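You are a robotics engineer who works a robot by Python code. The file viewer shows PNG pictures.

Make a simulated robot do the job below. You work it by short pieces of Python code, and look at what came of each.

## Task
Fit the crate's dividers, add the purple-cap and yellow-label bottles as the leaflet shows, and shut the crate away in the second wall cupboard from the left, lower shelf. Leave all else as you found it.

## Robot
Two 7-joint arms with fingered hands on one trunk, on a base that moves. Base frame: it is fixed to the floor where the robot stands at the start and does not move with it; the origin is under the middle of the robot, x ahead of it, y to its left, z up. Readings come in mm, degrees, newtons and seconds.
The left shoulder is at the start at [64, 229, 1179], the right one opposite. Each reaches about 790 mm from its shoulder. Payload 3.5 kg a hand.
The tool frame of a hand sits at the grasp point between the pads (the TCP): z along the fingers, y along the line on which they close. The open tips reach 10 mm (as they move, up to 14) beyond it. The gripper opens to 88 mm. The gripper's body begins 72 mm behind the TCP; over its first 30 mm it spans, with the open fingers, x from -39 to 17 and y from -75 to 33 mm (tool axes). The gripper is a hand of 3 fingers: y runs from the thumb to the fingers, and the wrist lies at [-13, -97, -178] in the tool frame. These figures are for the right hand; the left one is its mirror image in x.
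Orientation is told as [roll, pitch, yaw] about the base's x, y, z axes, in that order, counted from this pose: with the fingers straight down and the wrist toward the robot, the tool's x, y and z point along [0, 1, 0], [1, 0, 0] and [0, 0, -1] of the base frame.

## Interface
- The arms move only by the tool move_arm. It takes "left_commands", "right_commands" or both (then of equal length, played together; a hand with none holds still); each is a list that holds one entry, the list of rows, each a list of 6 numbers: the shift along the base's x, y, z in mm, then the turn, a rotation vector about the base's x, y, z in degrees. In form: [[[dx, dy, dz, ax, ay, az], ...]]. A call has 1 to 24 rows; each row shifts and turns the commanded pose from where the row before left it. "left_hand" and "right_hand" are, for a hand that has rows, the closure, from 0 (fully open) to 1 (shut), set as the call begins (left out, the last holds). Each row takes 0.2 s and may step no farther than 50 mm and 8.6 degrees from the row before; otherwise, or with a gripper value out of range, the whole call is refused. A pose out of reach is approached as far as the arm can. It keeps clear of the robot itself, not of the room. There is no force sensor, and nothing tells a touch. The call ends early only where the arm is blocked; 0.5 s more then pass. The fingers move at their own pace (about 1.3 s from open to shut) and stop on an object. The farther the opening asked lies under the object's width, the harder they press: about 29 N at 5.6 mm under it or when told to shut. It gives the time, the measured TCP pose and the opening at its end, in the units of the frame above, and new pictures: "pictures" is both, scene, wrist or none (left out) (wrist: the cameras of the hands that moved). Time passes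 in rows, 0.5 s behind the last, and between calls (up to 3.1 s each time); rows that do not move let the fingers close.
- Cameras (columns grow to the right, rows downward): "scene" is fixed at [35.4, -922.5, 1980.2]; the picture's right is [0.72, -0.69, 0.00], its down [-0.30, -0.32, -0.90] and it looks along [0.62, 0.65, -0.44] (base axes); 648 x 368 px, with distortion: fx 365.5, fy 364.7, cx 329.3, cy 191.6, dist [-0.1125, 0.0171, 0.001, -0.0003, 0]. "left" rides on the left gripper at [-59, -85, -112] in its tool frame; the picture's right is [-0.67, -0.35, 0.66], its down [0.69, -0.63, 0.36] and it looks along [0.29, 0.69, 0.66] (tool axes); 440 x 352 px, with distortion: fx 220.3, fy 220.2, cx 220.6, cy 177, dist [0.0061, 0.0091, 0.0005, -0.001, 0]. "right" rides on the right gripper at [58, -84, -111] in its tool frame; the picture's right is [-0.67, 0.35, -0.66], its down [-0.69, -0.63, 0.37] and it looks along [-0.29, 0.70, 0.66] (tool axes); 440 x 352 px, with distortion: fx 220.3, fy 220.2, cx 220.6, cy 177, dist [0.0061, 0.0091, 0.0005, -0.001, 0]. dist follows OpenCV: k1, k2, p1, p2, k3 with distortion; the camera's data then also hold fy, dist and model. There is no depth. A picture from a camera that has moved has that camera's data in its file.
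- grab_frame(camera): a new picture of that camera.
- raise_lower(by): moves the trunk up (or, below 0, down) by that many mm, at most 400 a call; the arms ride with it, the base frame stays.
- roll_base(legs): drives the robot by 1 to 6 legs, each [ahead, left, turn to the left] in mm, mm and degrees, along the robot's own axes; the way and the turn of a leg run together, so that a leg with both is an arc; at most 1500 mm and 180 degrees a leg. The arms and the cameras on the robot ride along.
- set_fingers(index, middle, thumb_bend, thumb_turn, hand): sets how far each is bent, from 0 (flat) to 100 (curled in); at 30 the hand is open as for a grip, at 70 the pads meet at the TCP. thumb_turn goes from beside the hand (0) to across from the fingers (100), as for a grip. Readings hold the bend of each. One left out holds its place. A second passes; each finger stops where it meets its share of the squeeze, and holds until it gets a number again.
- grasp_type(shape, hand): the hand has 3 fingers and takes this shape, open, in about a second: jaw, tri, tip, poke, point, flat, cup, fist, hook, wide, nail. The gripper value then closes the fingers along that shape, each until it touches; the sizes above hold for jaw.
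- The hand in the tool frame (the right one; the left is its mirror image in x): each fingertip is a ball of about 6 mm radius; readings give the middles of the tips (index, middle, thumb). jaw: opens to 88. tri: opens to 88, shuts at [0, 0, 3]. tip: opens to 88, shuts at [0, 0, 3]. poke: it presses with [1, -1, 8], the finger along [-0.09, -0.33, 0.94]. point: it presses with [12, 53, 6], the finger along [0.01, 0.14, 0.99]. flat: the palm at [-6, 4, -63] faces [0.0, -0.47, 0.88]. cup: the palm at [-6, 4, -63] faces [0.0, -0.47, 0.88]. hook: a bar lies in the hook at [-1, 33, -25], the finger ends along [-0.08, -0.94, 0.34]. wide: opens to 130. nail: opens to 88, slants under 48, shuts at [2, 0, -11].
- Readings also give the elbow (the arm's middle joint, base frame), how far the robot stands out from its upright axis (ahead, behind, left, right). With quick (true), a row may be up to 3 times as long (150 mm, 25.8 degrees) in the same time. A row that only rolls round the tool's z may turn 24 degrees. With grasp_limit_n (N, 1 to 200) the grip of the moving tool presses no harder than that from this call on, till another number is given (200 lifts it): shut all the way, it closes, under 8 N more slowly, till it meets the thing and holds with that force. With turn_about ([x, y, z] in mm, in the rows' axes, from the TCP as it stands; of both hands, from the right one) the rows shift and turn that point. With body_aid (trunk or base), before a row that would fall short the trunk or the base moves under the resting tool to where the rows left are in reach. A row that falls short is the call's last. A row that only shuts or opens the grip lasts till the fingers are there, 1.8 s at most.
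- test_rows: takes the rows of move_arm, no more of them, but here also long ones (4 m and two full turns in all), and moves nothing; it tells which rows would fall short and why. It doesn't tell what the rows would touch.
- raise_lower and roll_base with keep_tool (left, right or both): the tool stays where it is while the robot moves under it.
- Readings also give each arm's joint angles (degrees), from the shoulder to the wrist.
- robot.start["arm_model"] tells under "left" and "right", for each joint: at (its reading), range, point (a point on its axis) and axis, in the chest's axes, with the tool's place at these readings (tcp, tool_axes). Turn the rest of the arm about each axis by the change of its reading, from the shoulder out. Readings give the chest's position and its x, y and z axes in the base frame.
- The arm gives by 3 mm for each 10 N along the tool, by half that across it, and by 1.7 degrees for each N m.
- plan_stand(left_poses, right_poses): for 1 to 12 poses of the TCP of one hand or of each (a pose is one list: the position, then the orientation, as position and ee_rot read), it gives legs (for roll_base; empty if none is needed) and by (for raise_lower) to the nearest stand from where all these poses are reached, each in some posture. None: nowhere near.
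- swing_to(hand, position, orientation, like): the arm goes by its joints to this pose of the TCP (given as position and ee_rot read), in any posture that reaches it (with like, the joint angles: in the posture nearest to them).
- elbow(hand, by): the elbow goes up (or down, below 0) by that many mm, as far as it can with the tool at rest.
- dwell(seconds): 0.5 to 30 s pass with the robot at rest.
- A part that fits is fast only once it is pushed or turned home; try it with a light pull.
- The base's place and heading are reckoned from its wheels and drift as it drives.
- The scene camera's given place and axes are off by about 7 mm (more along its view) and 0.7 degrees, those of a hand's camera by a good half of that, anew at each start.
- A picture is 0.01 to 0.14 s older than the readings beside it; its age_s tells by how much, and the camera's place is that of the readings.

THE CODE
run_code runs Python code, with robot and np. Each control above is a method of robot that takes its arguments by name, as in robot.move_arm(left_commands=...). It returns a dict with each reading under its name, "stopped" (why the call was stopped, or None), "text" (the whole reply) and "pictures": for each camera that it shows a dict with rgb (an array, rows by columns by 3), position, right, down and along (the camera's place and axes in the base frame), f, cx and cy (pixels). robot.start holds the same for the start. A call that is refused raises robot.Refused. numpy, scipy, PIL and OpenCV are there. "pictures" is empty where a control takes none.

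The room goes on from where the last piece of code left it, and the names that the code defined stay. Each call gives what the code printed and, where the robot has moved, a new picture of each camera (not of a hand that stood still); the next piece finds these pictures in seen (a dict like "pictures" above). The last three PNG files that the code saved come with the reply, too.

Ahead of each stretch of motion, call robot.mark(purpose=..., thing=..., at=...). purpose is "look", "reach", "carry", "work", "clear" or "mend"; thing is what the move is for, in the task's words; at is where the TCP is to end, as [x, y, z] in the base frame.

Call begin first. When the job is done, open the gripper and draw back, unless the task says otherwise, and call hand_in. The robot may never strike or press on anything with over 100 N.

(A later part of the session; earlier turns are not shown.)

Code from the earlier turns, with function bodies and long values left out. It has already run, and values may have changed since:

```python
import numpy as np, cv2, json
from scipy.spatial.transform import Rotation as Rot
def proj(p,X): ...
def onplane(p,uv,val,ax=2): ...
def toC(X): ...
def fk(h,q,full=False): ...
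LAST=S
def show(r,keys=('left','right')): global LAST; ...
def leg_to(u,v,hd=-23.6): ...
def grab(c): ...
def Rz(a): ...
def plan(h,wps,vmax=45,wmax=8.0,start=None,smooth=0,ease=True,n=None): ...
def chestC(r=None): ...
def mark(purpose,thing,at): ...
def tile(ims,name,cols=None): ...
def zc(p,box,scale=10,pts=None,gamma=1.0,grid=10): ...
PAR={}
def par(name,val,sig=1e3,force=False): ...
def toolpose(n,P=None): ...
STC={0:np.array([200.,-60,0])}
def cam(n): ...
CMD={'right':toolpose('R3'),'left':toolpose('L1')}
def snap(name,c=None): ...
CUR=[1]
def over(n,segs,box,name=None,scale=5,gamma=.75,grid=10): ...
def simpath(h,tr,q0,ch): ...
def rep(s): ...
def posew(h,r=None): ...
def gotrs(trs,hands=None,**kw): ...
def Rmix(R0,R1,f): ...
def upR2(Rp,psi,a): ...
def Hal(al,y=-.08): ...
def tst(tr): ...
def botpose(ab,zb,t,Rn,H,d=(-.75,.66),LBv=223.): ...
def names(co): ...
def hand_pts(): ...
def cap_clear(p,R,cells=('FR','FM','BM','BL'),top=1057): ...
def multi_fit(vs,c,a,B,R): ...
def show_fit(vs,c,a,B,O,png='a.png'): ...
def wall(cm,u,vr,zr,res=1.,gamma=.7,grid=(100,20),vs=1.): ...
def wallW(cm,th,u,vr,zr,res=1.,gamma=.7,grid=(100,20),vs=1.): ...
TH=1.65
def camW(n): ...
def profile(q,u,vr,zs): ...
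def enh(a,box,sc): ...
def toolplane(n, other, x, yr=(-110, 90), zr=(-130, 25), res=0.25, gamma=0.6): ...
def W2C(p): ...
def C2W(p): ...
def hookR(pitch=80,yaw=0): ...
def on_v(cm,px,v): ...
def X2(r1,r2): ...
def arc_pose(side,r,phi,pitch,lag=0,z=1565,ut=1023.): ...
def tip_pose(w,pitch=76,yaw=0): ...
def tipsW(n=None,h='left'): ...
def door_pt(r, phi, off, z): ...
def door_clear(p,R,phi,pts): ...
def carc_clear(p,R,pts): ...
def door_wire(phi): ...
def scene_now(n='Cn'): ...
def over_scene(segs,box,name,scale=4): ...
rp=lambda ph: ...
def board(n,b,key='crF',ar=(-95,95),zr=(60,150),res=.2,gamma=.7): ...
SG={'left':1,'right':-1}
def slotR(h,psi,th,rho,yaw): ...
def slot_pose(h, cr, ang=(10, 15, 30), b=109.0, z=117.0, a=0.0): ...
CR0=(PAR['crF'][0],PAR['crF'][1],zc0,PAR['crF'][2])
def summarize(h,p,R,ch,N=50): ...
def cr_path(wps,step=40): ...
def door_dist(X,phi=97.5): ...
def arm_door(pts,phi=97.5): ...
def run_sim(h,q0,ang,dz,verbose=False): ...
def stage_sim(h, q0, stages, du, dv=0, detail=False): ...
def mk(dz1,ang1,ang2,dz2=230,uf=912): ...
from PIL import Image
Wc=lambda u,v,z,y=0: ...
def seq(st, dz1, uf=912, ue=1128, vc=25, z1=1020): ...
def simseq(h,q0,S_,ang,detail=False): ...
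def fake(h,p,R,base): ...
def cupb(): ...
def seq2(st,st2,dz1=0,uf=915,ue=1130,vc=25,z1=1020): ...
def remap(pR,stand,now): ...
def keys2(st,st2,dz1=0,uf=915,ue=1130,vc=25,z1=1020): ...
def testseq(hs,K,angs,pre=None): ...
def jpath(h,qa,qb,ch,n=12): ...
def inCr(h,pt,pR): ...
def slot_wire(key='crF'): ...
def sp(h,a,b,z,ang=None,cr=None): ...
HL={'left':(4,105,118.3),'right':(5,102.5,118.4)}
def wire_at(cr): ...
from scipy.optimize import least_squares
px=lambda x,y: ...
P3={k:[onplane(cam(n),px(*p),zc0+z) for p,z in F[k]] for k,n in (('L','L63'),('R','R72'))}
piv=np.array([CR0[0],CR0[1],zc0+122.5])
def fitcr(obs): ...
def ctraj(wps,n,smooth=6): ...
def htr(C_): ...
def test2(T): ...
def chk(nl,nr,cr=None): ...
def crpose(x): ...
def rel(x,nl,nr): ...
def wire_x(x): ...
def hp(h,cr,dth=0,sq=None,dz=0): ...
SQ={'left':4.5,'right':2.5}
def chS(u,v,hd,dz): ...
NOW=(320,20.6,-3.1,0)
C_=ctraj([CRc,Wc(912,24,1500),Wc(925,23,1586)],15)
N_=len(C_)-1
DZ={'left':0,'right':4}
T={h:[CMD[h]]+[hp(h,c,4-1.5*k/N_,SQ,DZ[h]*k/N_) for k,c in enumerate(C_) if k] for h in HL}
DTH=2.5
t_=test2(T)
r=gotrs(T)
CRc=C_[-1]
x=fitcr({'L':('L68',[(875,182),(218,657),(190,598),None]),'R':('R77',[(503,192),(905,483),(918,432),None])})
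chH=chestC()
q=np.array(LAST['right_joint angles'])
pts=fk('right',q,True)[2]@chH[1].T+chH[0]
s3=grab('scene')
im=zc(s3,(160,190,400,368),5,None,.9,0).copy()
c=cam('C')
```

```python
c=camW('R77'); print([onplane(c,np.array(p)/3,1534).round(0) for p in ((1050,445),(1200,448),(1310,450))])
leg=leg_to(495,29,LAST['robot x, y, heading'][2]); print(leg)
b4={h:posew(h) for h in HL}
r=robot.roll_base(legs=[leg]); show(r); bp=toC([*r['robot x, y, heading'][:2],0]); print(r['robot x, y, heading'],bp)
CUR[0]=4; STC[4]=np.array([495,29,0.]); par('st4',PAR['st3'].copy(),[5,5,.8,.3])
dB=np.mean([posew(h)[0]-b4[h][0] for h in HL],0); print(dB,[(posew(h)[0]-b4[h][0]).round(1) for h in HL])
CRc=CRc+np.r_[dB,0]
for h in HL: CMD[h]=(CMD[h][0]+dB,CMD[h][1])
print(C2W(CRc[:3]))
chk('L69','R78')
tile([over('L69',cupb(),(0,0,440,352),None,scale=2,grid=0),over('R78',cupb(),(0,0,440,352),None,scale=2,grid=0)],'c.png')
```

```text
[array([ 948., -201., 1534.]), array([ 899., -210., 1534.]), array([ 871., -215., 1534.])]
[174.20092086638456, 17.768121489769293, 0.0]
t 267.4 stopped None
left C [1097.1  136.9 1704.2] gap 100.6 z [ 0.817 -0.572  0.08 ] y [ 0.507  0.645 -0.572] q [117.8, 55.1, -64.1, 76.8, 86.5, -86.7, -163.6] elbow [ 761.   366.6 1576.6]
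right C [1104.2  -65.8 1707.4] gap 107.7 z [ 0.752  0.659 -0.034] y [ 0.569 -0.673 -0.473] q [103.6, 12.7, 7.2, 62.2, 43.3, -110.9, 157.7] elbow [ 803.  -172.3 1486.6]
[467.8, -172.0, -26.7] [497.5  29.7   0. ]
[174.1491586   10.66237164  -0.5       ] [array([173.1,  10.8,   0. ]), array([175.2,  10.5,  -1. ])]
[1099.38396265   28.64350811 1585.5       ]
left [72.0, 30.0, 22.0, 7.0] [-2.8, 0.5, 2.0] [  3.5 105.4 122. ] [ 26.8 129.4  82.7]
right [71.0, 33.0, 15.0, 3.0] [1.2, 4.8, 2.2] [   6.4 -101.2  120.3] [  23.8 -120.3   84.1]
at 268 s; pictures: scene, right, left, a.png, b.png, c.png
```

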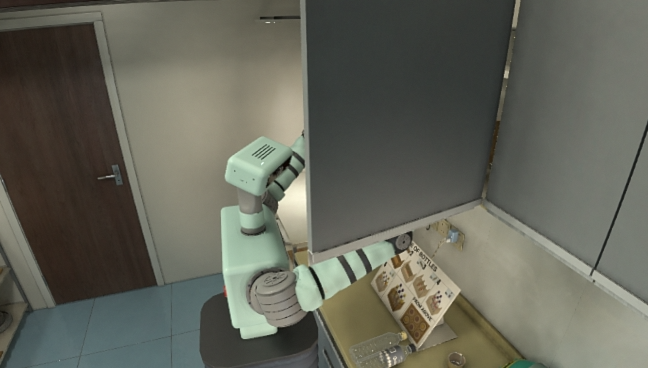

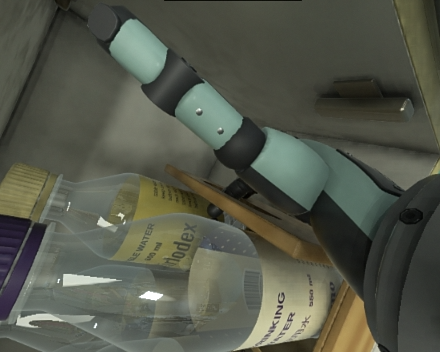

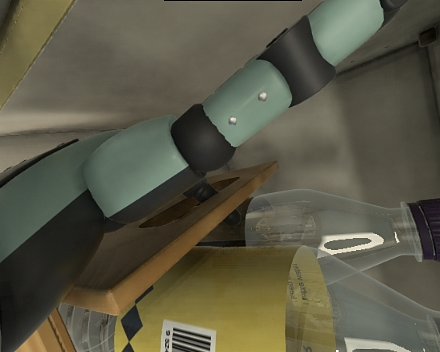

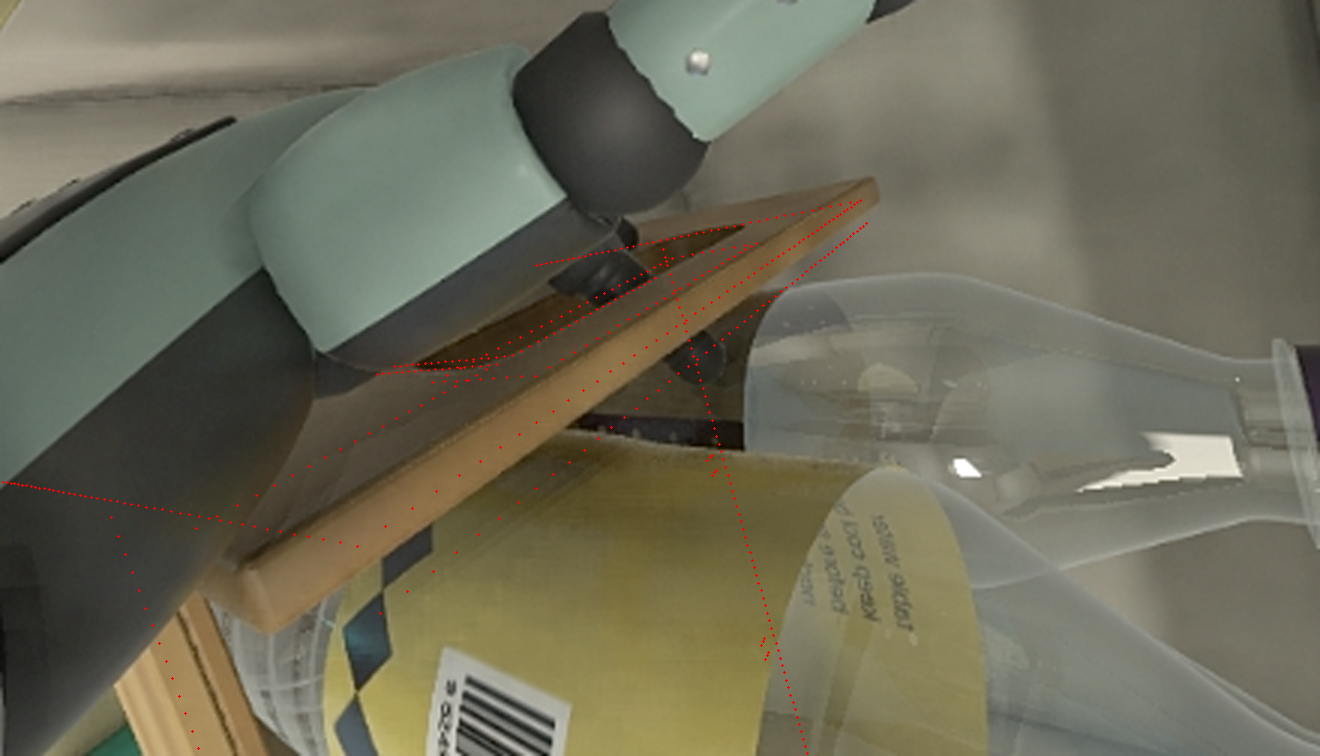

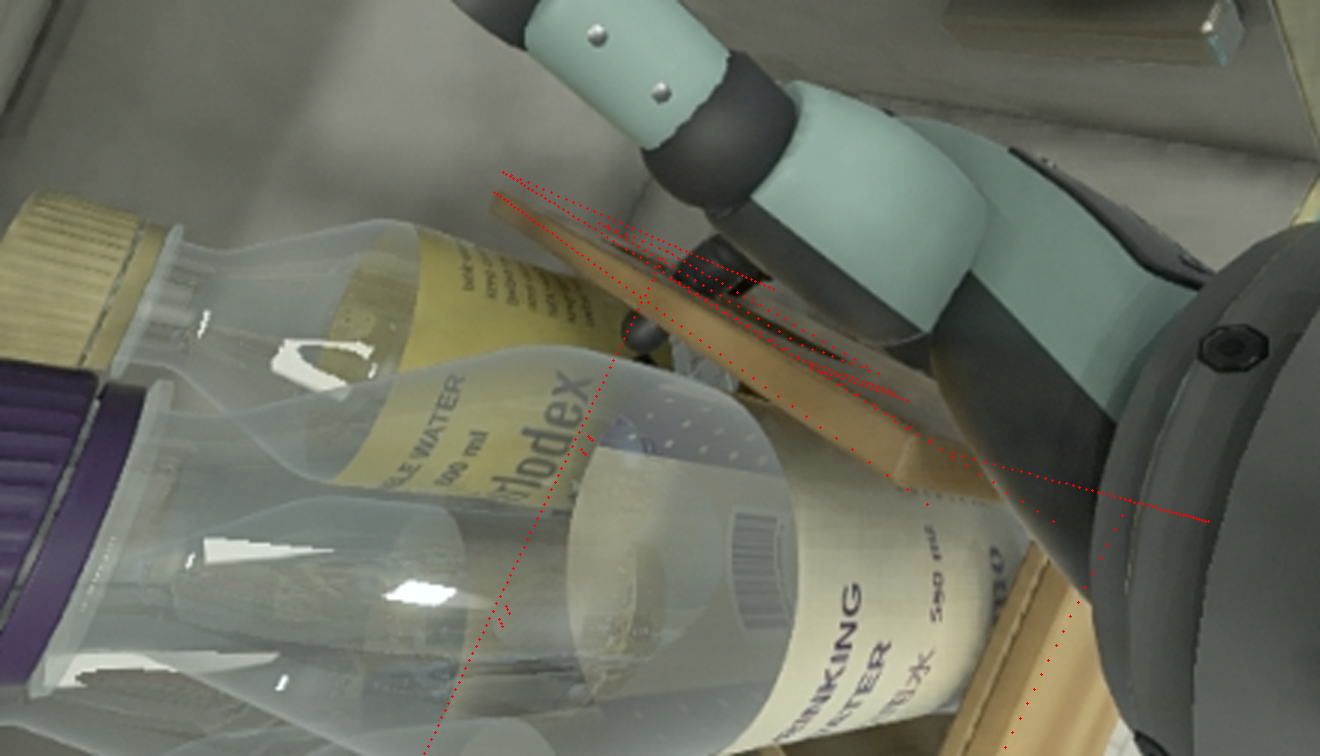

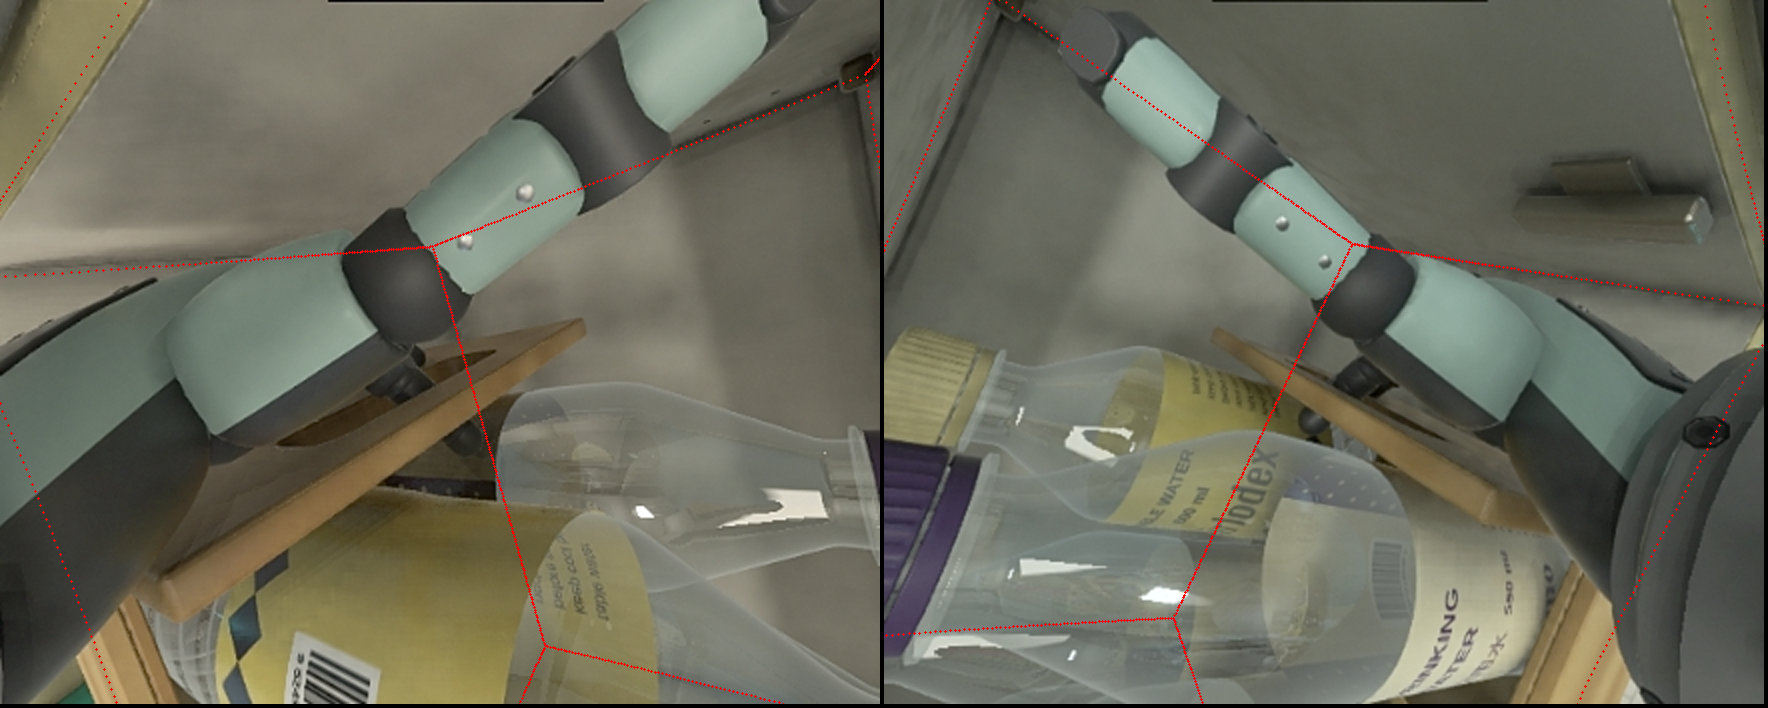

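```python
def fitcr(obs):
    def res(x):
        Q=Rz(CR0[3])@Rz(x[3])@Rot.from_rotvec(np.radians([x[4],x[5],0])).as_matrix()@Rz(-CR0[3]); o=[]
        for k,(n,pts) in obs.items():
            for p,q in zip(P3[k],pts):
                if q is not None: o+=list(proj(cam(n),Q@(p-piv)+piv+x[:3])[0]-px(*q))
        return np.array(o)
    x0=np.zeros(6); x0[:3]=CRc[:3]-CR0[:3]; x0[3]=CRc[3]-CR0[3]
    s=least_squares(res,x0,loss='soft_l1',f_scale=3); print('shift',s.x[:3].round(1),'yaw %.1f roll %.1f pitch(+ = far side down) %.1f'%tuple(s.x[3:]),'res',s.fun.round(1)); return s.x
x=fitcr({'L':('L69',[(872,178),(272,633),(250,570),None]),'R':('R78',[(500,192),(897,485),(910,435),None])}); rel(x,'L69','R78')
cL,cR=camW('L69'),camW('R78')
print('left wall front edge',[onplane(cL,np.array(p)/2,236,1).round(0) for p in ((120,0),(0,218))])
print('left wall/floor',[onplane(cL,np.array(p)/2,1552,2).round(0) for p in ((0,270),(200,258))])
print('right wall front edge',[onplane(cR,(np.array(p)-[884,0])/2,-202,1).round(0) for p in ((1668,0),(1760,290))])
print('right floor',[onplane(cR,(np.array(p)-[884,0])/2,1552,2).round(0) for p in ((1760,308),(1500,268),(1748,345),(1760,320))])
print('hinge',[onplane(cR,(np.array(p)-[884,0])/2,-187,1).round(0) for p in ((1515,215),(1700,243),(1690,205))])
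```

```text
shift [179.9 271.5 766. ] yaw 19.7 roll 0.1 pitch(+ = far side down) -2.6 res [-7.  -4.1  1.6  1.9 -0.1 -1.6 -9.8  0.4  1.1 -1.1  1.4  0.9]
crate origin W [1102.9   34.4 1587.8] yaw W 3.3
left index [ 11.1  99.7 119.2] middle [ 34.  122.3  78.8] heel [-72.6 127.7 123.4] cuff [-116.   139.4  138.2]
right index [   2.2 -106.8  118.2] middle [  16.7 -126.9   81.3] heel [ -84.7 -126.   131.7] cuff [-128.3 -132.3  148.7]
lowest corners [1584.2, 1584.0, 1591.6, 1591.3]
left wall front edge [array([1034.,  236., 1716.]), array([1037.,  236., 1614.])]
left wall/floor [array([1048.,  237., 1552.]), array([1128.,  237., 1552.])]
right wall front edge [array([1040., -202., 1721.]), array([1039., -202., 1567.])]
right floor [array([1040., -200., 1552.]), array([1176., -200., 1552.]), array([1037., -182., 1552.]), array([1038., -194., 1552.])]
hinge [array([1105., -187., 1652.]), array([1042., -187., 1638.]), array([1040., -187., 1662.])]
at 268 s; pictures: none, as the robot has not moved
```

```python
w0=C2W(CRc[:3]); CE=Wc(w0[0]+41,w0[1]-5,w0[2]-39,-1)
C_=ctraj([CRc,Wc(w0[0]+36,w0[1]-5,w0[2]-8,-1),Wc(w0[0]+41,w0[1]-5,w0[2]-20,-1),CE],9,4)
T={h:[CMD[h]]+[hp(h,c,DTH,SQ,DZ[h]) for c in C_[1:]] for h in HL}
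t_=test2(T); print(t_); print(np.array([C2W(c[:3]) for c in C_]).round(0))
assert t_.startswith('every')
r=gotrs(T); CRc=C_[-1]
chk('L70','R79')
```

```text
every row is in reach
left 
[[1099.   29. 1585.]
 [1102.   28. 1585.]
 [1107.   28. 1584.]
 [1115.   26. 1582.]
 [1127.   25. 1579.]
 [1137.   24. 1574.]
 [1140.   24. 1563.]
 [1140.   24. 1554.]
 [1140.   24. 1549.]
 [1140.   24. 1546.]]
t 270.6 stopped None
left C [1139.1  131.6 1667.7] gap 98.8 z [ 0.803 -0.59   0.087] y [ 0.527  0.632 -0.568] q [112.3, 52.4, -64.2, 73.3, 79.9, -78.3, -167.4] elbow [ 776.8  357.8 1558.6]
right C [1142.8  -71.9 1671. ] gap 108.6 z [ 0.764  0.645 -0.026] y [ 0.56  -0.682 -0.469] q [99.4, 13.0, 4.5, 59.3, 39.0, -100.5, 153.9] elbow [ 805.1 -179.9 1469.1]
  read-cmd [2.2 3.7 3.9] [ 0.48 -0.37  0.48]
  read-cmd [ 1.5 -2.3  3.5] [-0.56 -0.31 -0.23]
left [73.0, 30.0, 22.0, 8.0] [-3.4, -3.1, 0.4] [-1.000e-01  1.032e+02  1.265e+02] [ 26.8 130.3  87.3]
right [70.0, 35.0, 15.0, 3.0] [0.9, 6.3, 2.4] [   7.1 -104.6  121.9] [  23.1 -122.9   88.2]
at 271 s; pictures: scene, right, left, a.png, b.png
```

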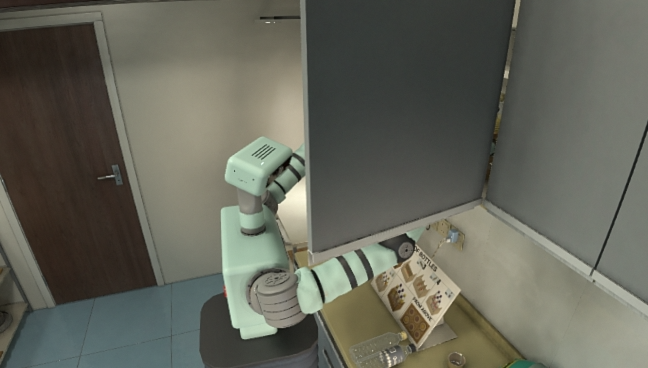

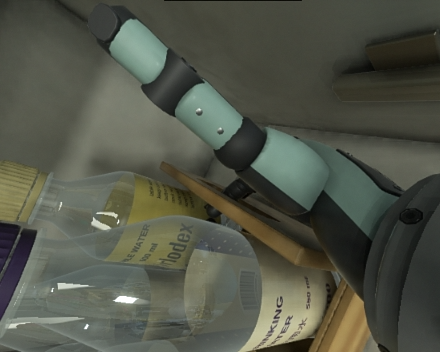

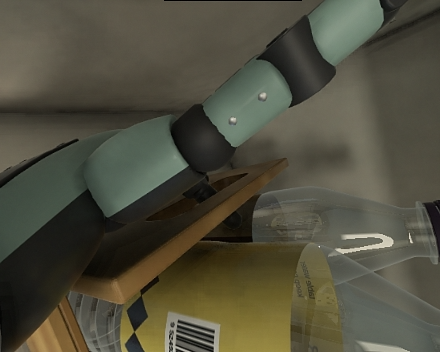

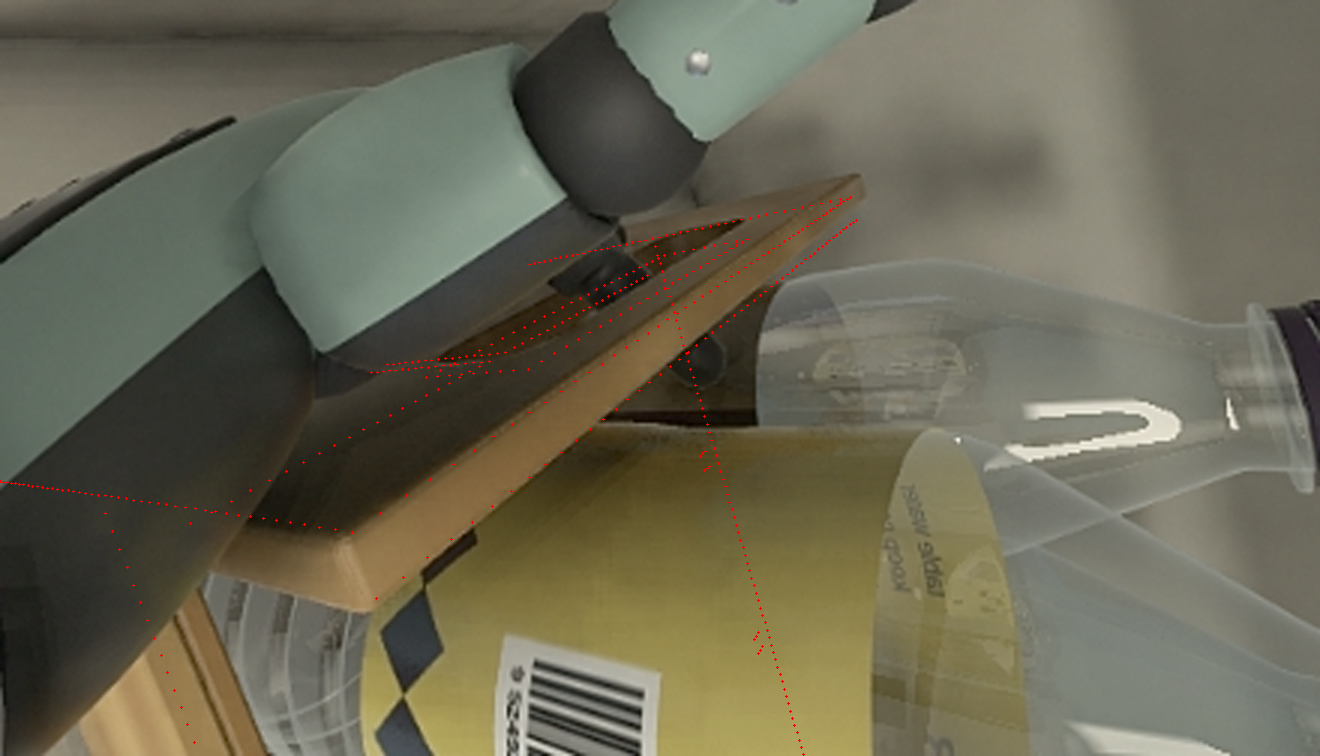

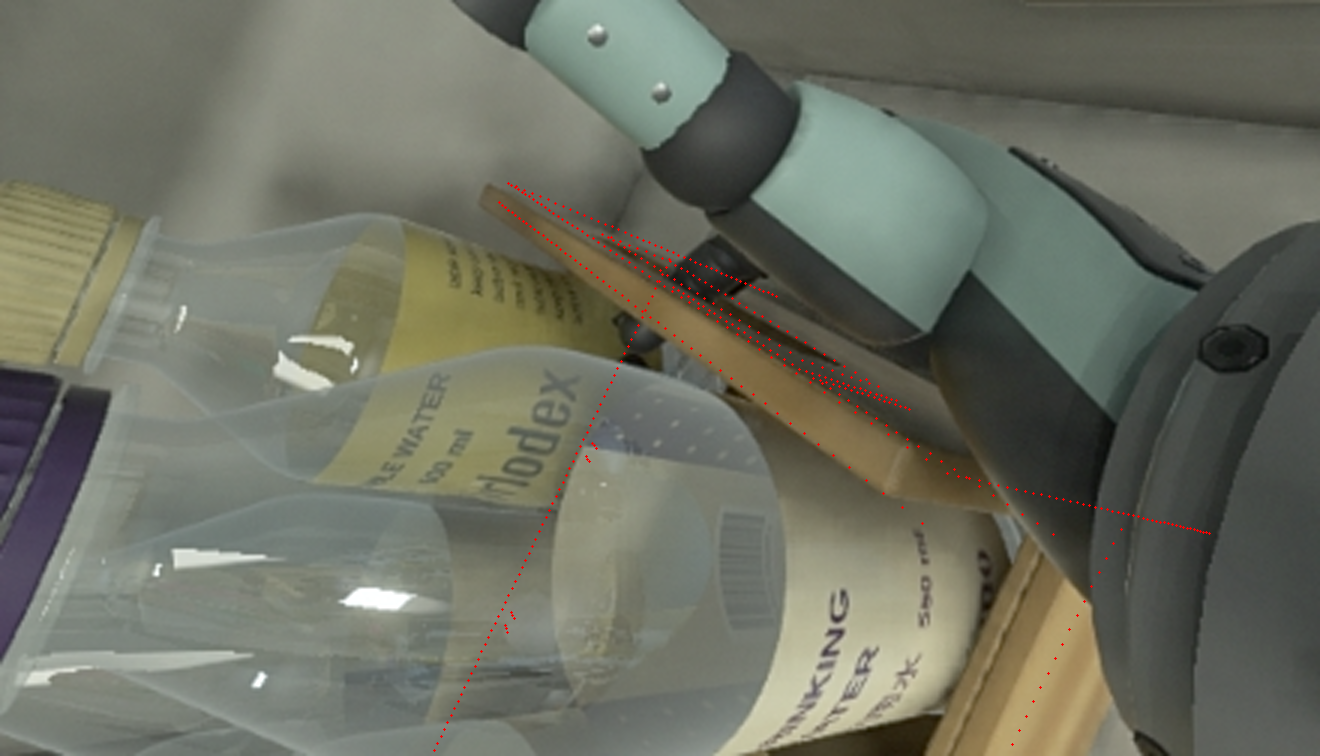

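```python
x=fitcr({'L':('L70',[(857,175),(372,612),(345,540),None]),'R':('R79',[(490,183),(888,495),(905,445),None])}); rel(x,'L70','R79')
over('L70',wire_x(x),(0,100,440,352),'a.png',scale=3,grid=0); over('R79',wire_x(x),(0,100,440,352),'b.png',scale=3,grid=0)
```

```text
shift [222.1 264.  730.7] yaw 17.2 roll 0.4 pitch(+ = far side down) -0.4 res [-0.3  1.  -0.1  0.2  0.4 -0.2 -1.3  1.7  0.3 -0.8  0.1  0.7]
crate origin W [1140.1   26.1 1552.3] yaw W 0.7
left index [  4.1 101.6 120. ] middle [ 31.4 127.6  80.4] heel [-77.4 128.5 117.6] cuff [-121.6  139.2  130.1]
right index [   5.1 -106.4  116.8] middle [  20.2 -125.4   83.2] heel [ -82.6 -127.3  127.2] cuff [-126.7 -134.8  142.2]
lowest corners [1552.6, 1550.9, 1553.7, 1552.0]
at 271 s; pictures: a.png, b.png
```

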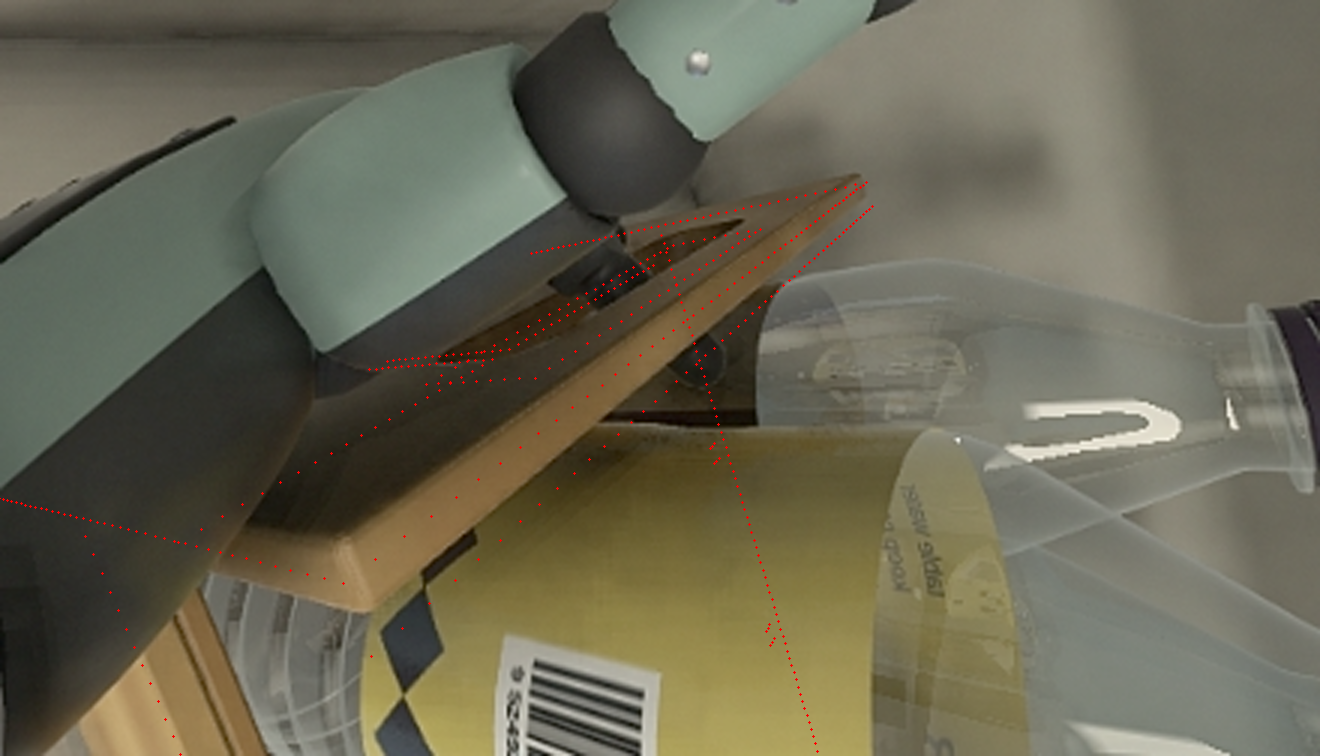

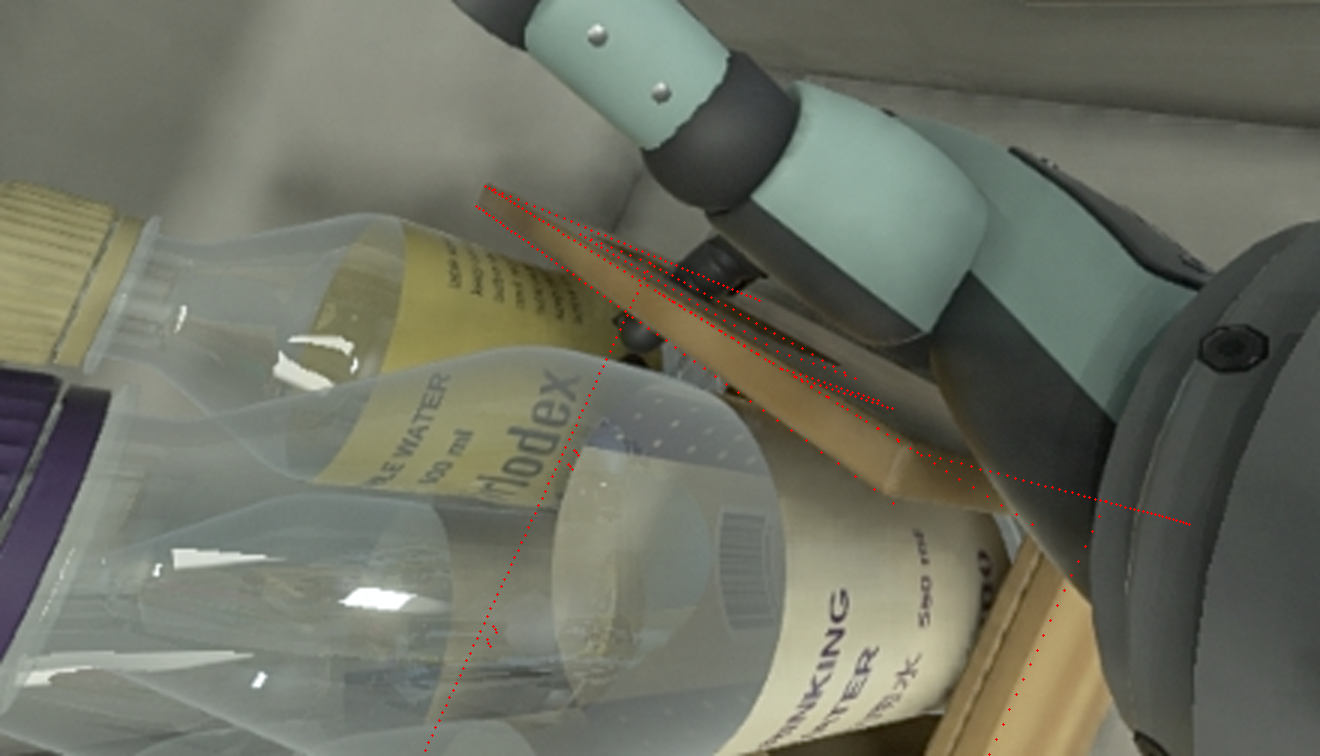

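```python
oW=Rz(TH+.7)@[0,1,0]
mark('clear','crate',CMD['right'][0]-[165,10,0])
T={h:[CMD[h]]+[(CMD[h][0]+oW*d*f,CMD[h][1]) for f in (.4,.8,1)] for h,d in (('left',13),('right',-9))}
r=gotrs(T)
r=robot.set_fingers(index=30,middle=24,hand='left')
r=robot.set_fingers(index=32,middle=28,hand='right'); show(r)
snap('L71'); snap('R80'); rel(x,'L71','R80'); print(r['left_bend'],r['right_bend'])
over('L71',wire_x(x),(0,100,440,352),'a.png',scale=3,grid=0); over('R80',wire_x(x),(0,100,440,352),'b.png',scale=3,grid=0)
```

```text
t 272.3 stopped None
left C [1137.7  141.7 1667. ] gap 98.7 z [ 0.799 -0.595  0.09 ] y [ 0.53   0.625 -0.574] q [111.3, 54.1, -63.6, 74.4, 80.5, -77.4, -168.3] elbow [ 776.2  370.3 1552.4]
right C [1144.4  -78.4 1669.2] gap 108.6 z [ 0.757  0.653 -0.024] y [ 0.563 -0.671 -0.482] q [99.0, 13.4, 5.2, 59.4, 39.8, -100.5, 153.3] elbow [ 807.4 -182.6 1465. ]
  read-cmd [1.4 0.8 3.2] [ 0.07 -0.24  0.09]
  read-cmd [2.7 0.2 1.7] [0.11 0.14 0.32]
t 275.5 stopped None
left C [1137.5  141.4 1665. ] gap 121.7 z [ 0.798 -0.596  0.088] y [ 0.529  0.623 -0.576] q [111.4, 53.9, -63.6, 74.3, 80.5, -77.5, -168.3] elbow [ 776.2  370.3 1552.4]
right C [1141.7  -78.8 1667.8] gap 125.3 z [ 0.758  0.652 -0.024] y [ 0.562 -0.672 -0.483] q [98.7, 13.4, 5.4, 59.8, 40.0, -100.8, 153.3] elbow [ 807.6 -181.9 1466.5]
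crate origin W [1140.1   26.1 1552.3] yaw W 0.7
left index [ 33.1 143.9  88.2] middle [ 32.5 140.8  73. ] heel [-79.1 139.5 115.6] cuff [-123.2  150.6  128.2]
right index [  27.8 -142.3   97. ] middle [  25.  -140.4   81.6] heel [ -83.7 -133.6  124.4] cuff [-127.7 -141.6  139.6]
lowest corners [1552.6, 1550.9, 1553.7, 1552.0]
[31.0, 24.0, 22.0, 8.0] [32.0, 28.0, 15.0, 3.0]
at 276 s; pictures: scene, right, left, a.png, b.png
```

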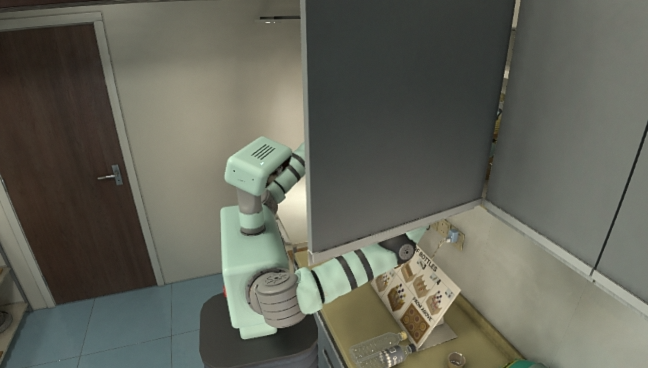

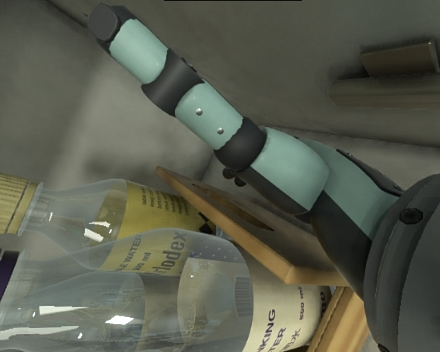

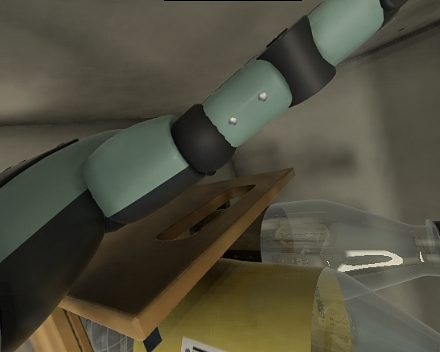

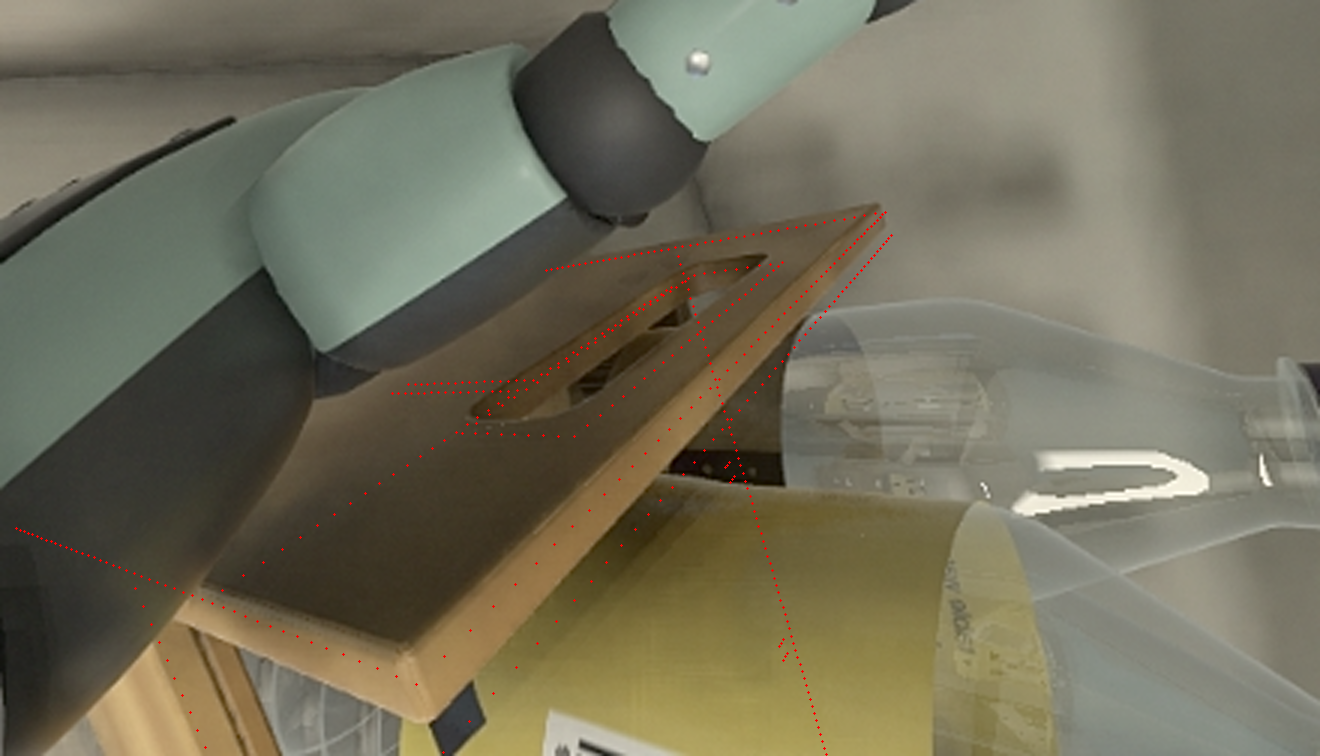

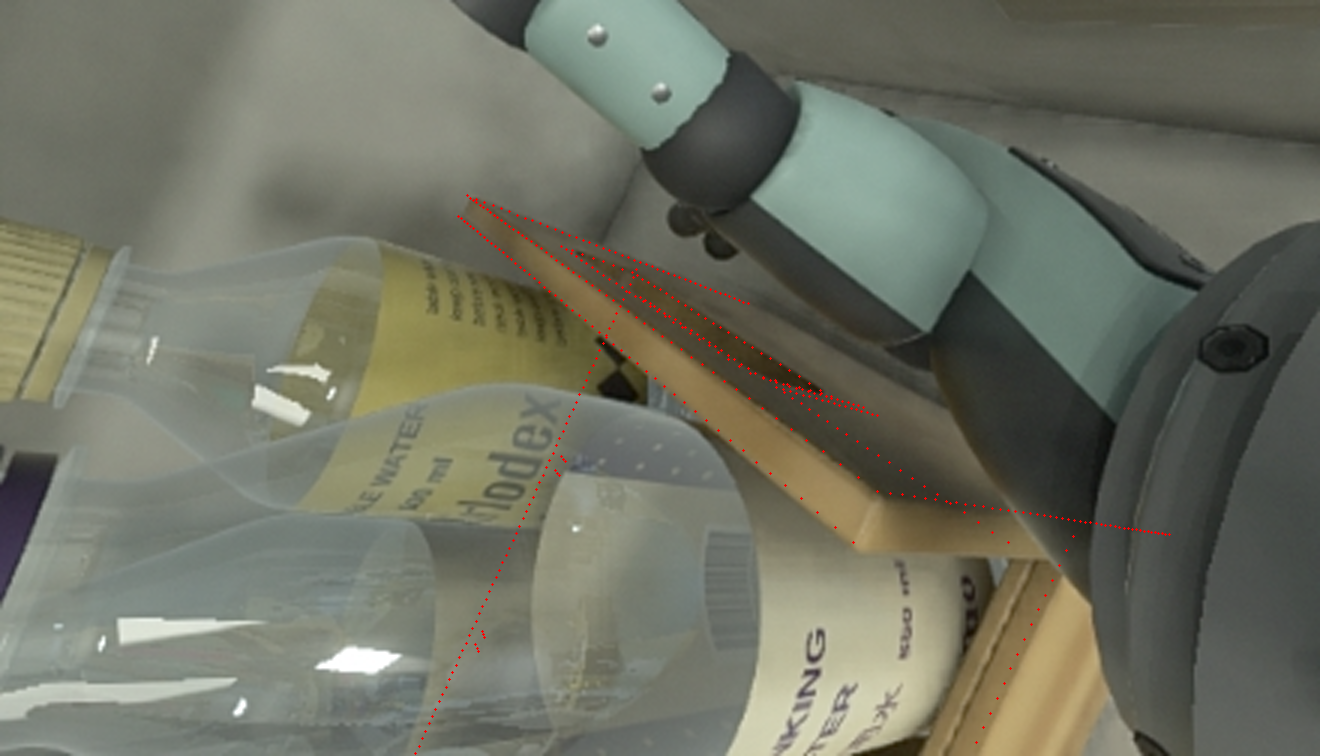

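```python
chH=chestC(); NOW=(497.5,29.7,-3.1,0)
SPH=[((5,47,3),6),((-9,52,3),6),((0,44,-28),14),((0,22,-68),20),((-5,-10,-85),24),((25,-30,-82),15),((60,-32,-77),11),((91,-33,-73),9),((-8,-55,-120),38),((62,-88,-118),30),((-13,-80,-150),46),((-13,-97,-178),58)]
TR_=np.array([5,47,3.])
def pushR(yaw,up,rho): return slotR('right',yaw,-up,rho,TH)
def push_pose(phi,off,r,z,o):
    R=pushR(*o); return W2C(door_pt(r,phi,off,z))-R@TR_,R
def clear(pR,phi,skip=0): return min(door_dist(pR[0]+pR[1]@np.array(c,float),phi)-rr for c,rr in SPH[skip:])
def close_plan(ub,o0,o1,r=250,z=1600):
    d=np.array([ub-497.5,(ub-497.5)*.029,0]); ch=(chH[0]+d,chH[1]); st=(CMD['right'][0]+d,CMD['right'][1]); R0_=pushR(*o0)
    a=plan('right',[(np.array([880,-85,1590.]),Rmix(st[1],R0_,.35)),(np.array([810,-130,1455.]),Rmix(st[1],R0_,.8)),(np.array([770,-285,1440.]),R0_),push_pose(97.5,-62,r,1520,o0),push_pose(97.5,-32,r,z,o0)],start=st,smooth=1.2)
    ph=np.linspace(97.5,0,14); b=[a[-1]]+[push_pose(p,-12,r,z,np.array(o1)+(np.array(o0)-o1)*p/97.5) for p in ph]
    s1=simpath('right',a,LAST['right_joint angles'],ch); s2=simpath('right',b,s1['Q'][-1],ch)
    ad=lambda Q,PH:min(arm_door(fk('right',q,True)[2]@ch[1].T+ch[0],p) for q,p in zip(Q,PH))
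    print(ub,o0,o1,'\n  A',len(a),rep(s1),'hand %.0f arm %.0f'%(min(clear(x_,97.5) for x_ in a),ad(s1['Q'],[97.5]*99)),'\n  B',rep(s2),'hand %.0f arm %.0f'%(min(clear(x_,p,3) for x_,p in zip(b[1:],ph)),ad(s2['Q'][1:],ph)))
    return a,b
for ub in (335,):
    for o0,o1 in (((50,35,15),(25,25,15)),((50,45,0),(30,30,10)),((40,50,20),(25,30,20)),((60,45,-15),(30,30,0))): close_plan(ub,o0,o1)
```

```text
335 (50, 35, 15) (25, 25, 15) 
  A 16 err 0 marg 19(j7) q6min 39 step 18 trav 541 q0 [98, 13, 6, 60, 39, -101, 153] qe [31, 43, 22, 116, 109, -39, 99] elb [491, -423, 1219] hand 5 arm 63 
  B err 0 marg 12(j4) q6min 32 step 19 trav 424 q0 [31, 43, 22, 116, 109, -39, 99] qe [73, -2, -8, 73, -7, -35, 148] elb [634, -145, 1307] hand 32 arm 123
335 (50, 45, 0) (30, 30, 10) 
  A 17 err 0 marg 19(j7) q6min 1 step 20 trav 567 q0 [98, 13, 6, 60, 39, -101, 153] qe [25, 70, -3, 115, 61, 22, 113] elb [431, -493, 1302] hand 18 arm 77 
  B err 0 marg 15(j2) q6min 10 step 25 trav 426 q0 [25, 70, -3, 115, 61, 22, 113] qe [71, -8, 2, 70, 2, -20, 120] elb [624, -125, 1293] hand 27 arm 134
335 (40, 50, 20) (25, 30, 20) 
  A 17 err 0 marg 19(j7) q6min 1 step 19 trav 565 q0 [98, 13, 6, 60, 39, -101, 153] qe [27, 43, 11, 121, 65, -7, 121] elb [478, -420, 1204] hand 16 arm 77 
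  B err 0 marg 12(j4) q6min 7 step 12 trav 355 q0 [27, 43, 11, 121, 65, -7, 121] qe [72, -8, -1, 71, -13, -25, 145] elb [624, -120, 1296] hand 14 arm 121
335 (60, 45, -15) (30, 30, 0) 
  A 17 err 0 marg 19(j7) q6min 8 step 23 trav 574 q0 [98, 13, 6, 60, 39, -101, 153] qe [30, 76, -14, 108, 48, 39, 112] elb [436, -499, 1335] hand 15 arm 73 
  B err 0 marg 13(j2) q6min 6 step 23 trav 438 q0 [30, 76, -14, 108, 48, 39, 112] qe [71, -10, 6, 69, 6, -17, 100] elb [620, -114, 1291] hand 28 arm 152
at 276 s; pictures: none, as the robot has not moved
```

```python
def close_plan(ub,o0,o1,r=250,z=1595,zd=1410):
    d=np.array([ub-497.5,(ub-497.5)*.029,0]); ch=(chH[0]+d,chH[1]); st=(CMD['right'][0]+d,CMD['right'][1]); R0_=pushR(*o0)
    a=plan('right',[(np.array([900,-75,1600.]),Rmix(st[1],R0_,.2)),(np.array([840,-110,zd+10.]),Rmix(st[1],R0_,.6)),(np.array([800,-280,zd]),R0_),push_pose(97.5,-66,r,1490,o0),push_pose(97.5,-34,r,z,o0)],start=st,smooth=1.2)
    ph=np.linspace(97.5,0,14); b=[a[-1]]+[push_pose(p,-12,r,z,np.array(o1)+(np.array(o0)-o1)*p/97.5) for p in ph]
    s1=simpath('right',a,LAST['right_joint angles'],ch); s2=simpath('right',b,s1['Q'][-1],ch)
    ad=lambda Q,PH:min(arm_door(fk('right',q,True)[2]@ch[1].T+ch[0],p) for q,p in zip(Q,PH))
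    print(ub,o0,o1,r,'\n  A',len(a),rep(s1),'hand',[round(clear(x_,97.5)) for x_ in a],'arm %.0f'%ad(s1['Q'],[97.5]*99),'\n  B',rep(s2),'hand %.0f arm %.0f'%(min(clear(x_,p,3) for x_,p in zip(b[1:],ph)),ad(s2['Q'][1:],ph)))
    return a,b
for o0,o1,r_ in (((42,18,15),(22,12,15),230),((42,15,25),(25,10,20),230),((50,20,15),(25,12,15),220),((45,22,25),(20,15,20),250)): close_plan(335,o0,o1,r_)
```

```text
335 (42, 18, 15) (22, 12, 15) 230 
  A 18 err 0 marg 18(j7) q6min 59 step 16 trav 518 q0 [98, 13, 6, 60, 39, -101, 153] qe [38, 48, 23, 116, 97, -61, 122] elb [509, -435, 1256] hand [43, 43, 44, 44, 33, 20, 32, 38, 39, 40, 56, 90, 111, 85, 62, 39, 27, 22] arm 77 
  B err 0 marg 14(j4) q6min 58 step 9 trav 364 q0 [38, 48, 23, 116, 97, -61, 122] qe [76, 4, -11, 77, 12, -58, 149] elb [645, -169, 1332] hand 28 arm 96
335 (42, 15, 25) (25, 10, 20) 230 
  A 18 err 0 marg 17(j7) q6min 73 step 15 trav 487 q0 [98, 13, 6, 60, 39, -101, 153] qe [43, 45, 27, 115, 100, -76, 136] elb [534, -419, 1262] hand [43, 43, 44, 42, 31, 17, 27, 31, 36, 41, 66, 103, 114, 87, 63, 38, 25, 20] arm 75 
  B err 0 marg 9(j7) q6min 60 step 9 trav 346 q0 [43, 45, 27, 115, 100, -76, 136] qe [77, 4, -8, 77, 20, -60, 147] elb [646, -167, 1335] hand 30 arm 98
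335 (50, 20, 15) (25, 12, 15) 220 
  A 18 err 0 marg 18(j7) q6min 66 step 16 trav 513 q0 [98, 13, 6, 60, 39, -101, 153] qe [41, 43, 25, 108, 109, -66, 111] elb [530, -415, 1251] hand [43, 42, 41, 38, 26, 11, 27, 31, 38, 43, 64, 100, 108, 84, 62, 38, 26, 21] arm 69 
  B err 0 marg 19(j4) q6min 56 step 10 trav 339 q0 [41, 43, 25, 108, 109, -66, 111] qe [76, 9, -13, 79, 19, -56, 147] elb [648, -191, 1333] hand 40 arm 123
335 (45, 22, 25) (20, 15, 20) 250 
  A 18 err 0 marg 17(j7) q6min 62 step 16 trav 517 q0 [98, 13, 6, 60, 39, -101, 153] qe [36, 46, 27, 117, 103, -62, 129] elb [505, -430, 1244] hand [43, 43, 42, 40, 27, 16, 28, 34, 43, 53, 82, 120, 109, 85, 63, 37, 24, 19] arm 73 
  B err 0 marg 8(j7) q6min 54 step 11 trav 412 q0 [36, 46, 27, 117, 103, -62, 129] qe [77, -3, -8, 74, 1, -54, 153] elb [637, -135, 1326] hand 33 arm 106
at 276 s; pictures: none, as the robot has not moved
```

```python
leg=leg_to(335,24,LAST['robot x, y, heading'][2]); print(leg)
b4={h:posew(h) for h in HL}
r=robot.roll_base(legs=[leg]); show(r); bp=toC([*r['robot x, y, heading'][:2],0]); print(r['robot x, y, heading'],bp)
CUR[0]=5; STC[5]=np.array([335,24,0.]); par('st5',PAR['st4'].copy(),[5,5,.8,.3])
snap('L72'); snap('R81')
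for h,n in (('left','L72'),('right','R81')): CMD[h]=toolpose(n)
over('L72',wire_x(x)+cupb(),(0,0,440,352),'a.png',scale=3,grid=0); over('R81',wire_x(x)+cupb(),(0,0,440,352),'b.png',scale=3,grid=0)
```

```text
[-161.99011017405033, -14.450266322399587, 0.0]
t 277.5 stopped None
left C [ 971.7  137.  1667.6] gap 121.7 z [ 0.798 -0.595  0.094] y [ 0.532  0.623 -0.574] q [111.4, 53.9, -63.6, 74.2, 80.5, -77.4, -168.4] elbow [ 615.5  363.7 1553.1]
right C [ 975.9  -83.5 1671.3] gap 125.3 z [ 0.757  0.654 -0.02 ] y [ 0.567 -0.671 -0.479] q [98.6, 13.4, 5.4, 59.9, 39.9, -100.8, 153.3] elbow [ 646.7 -189.4 1462.8]
[316.9, -113.1, -26.3] [335.7  23.2   0. ]
at 278 s; pictures: scene, right, left, a.png, b.png
```

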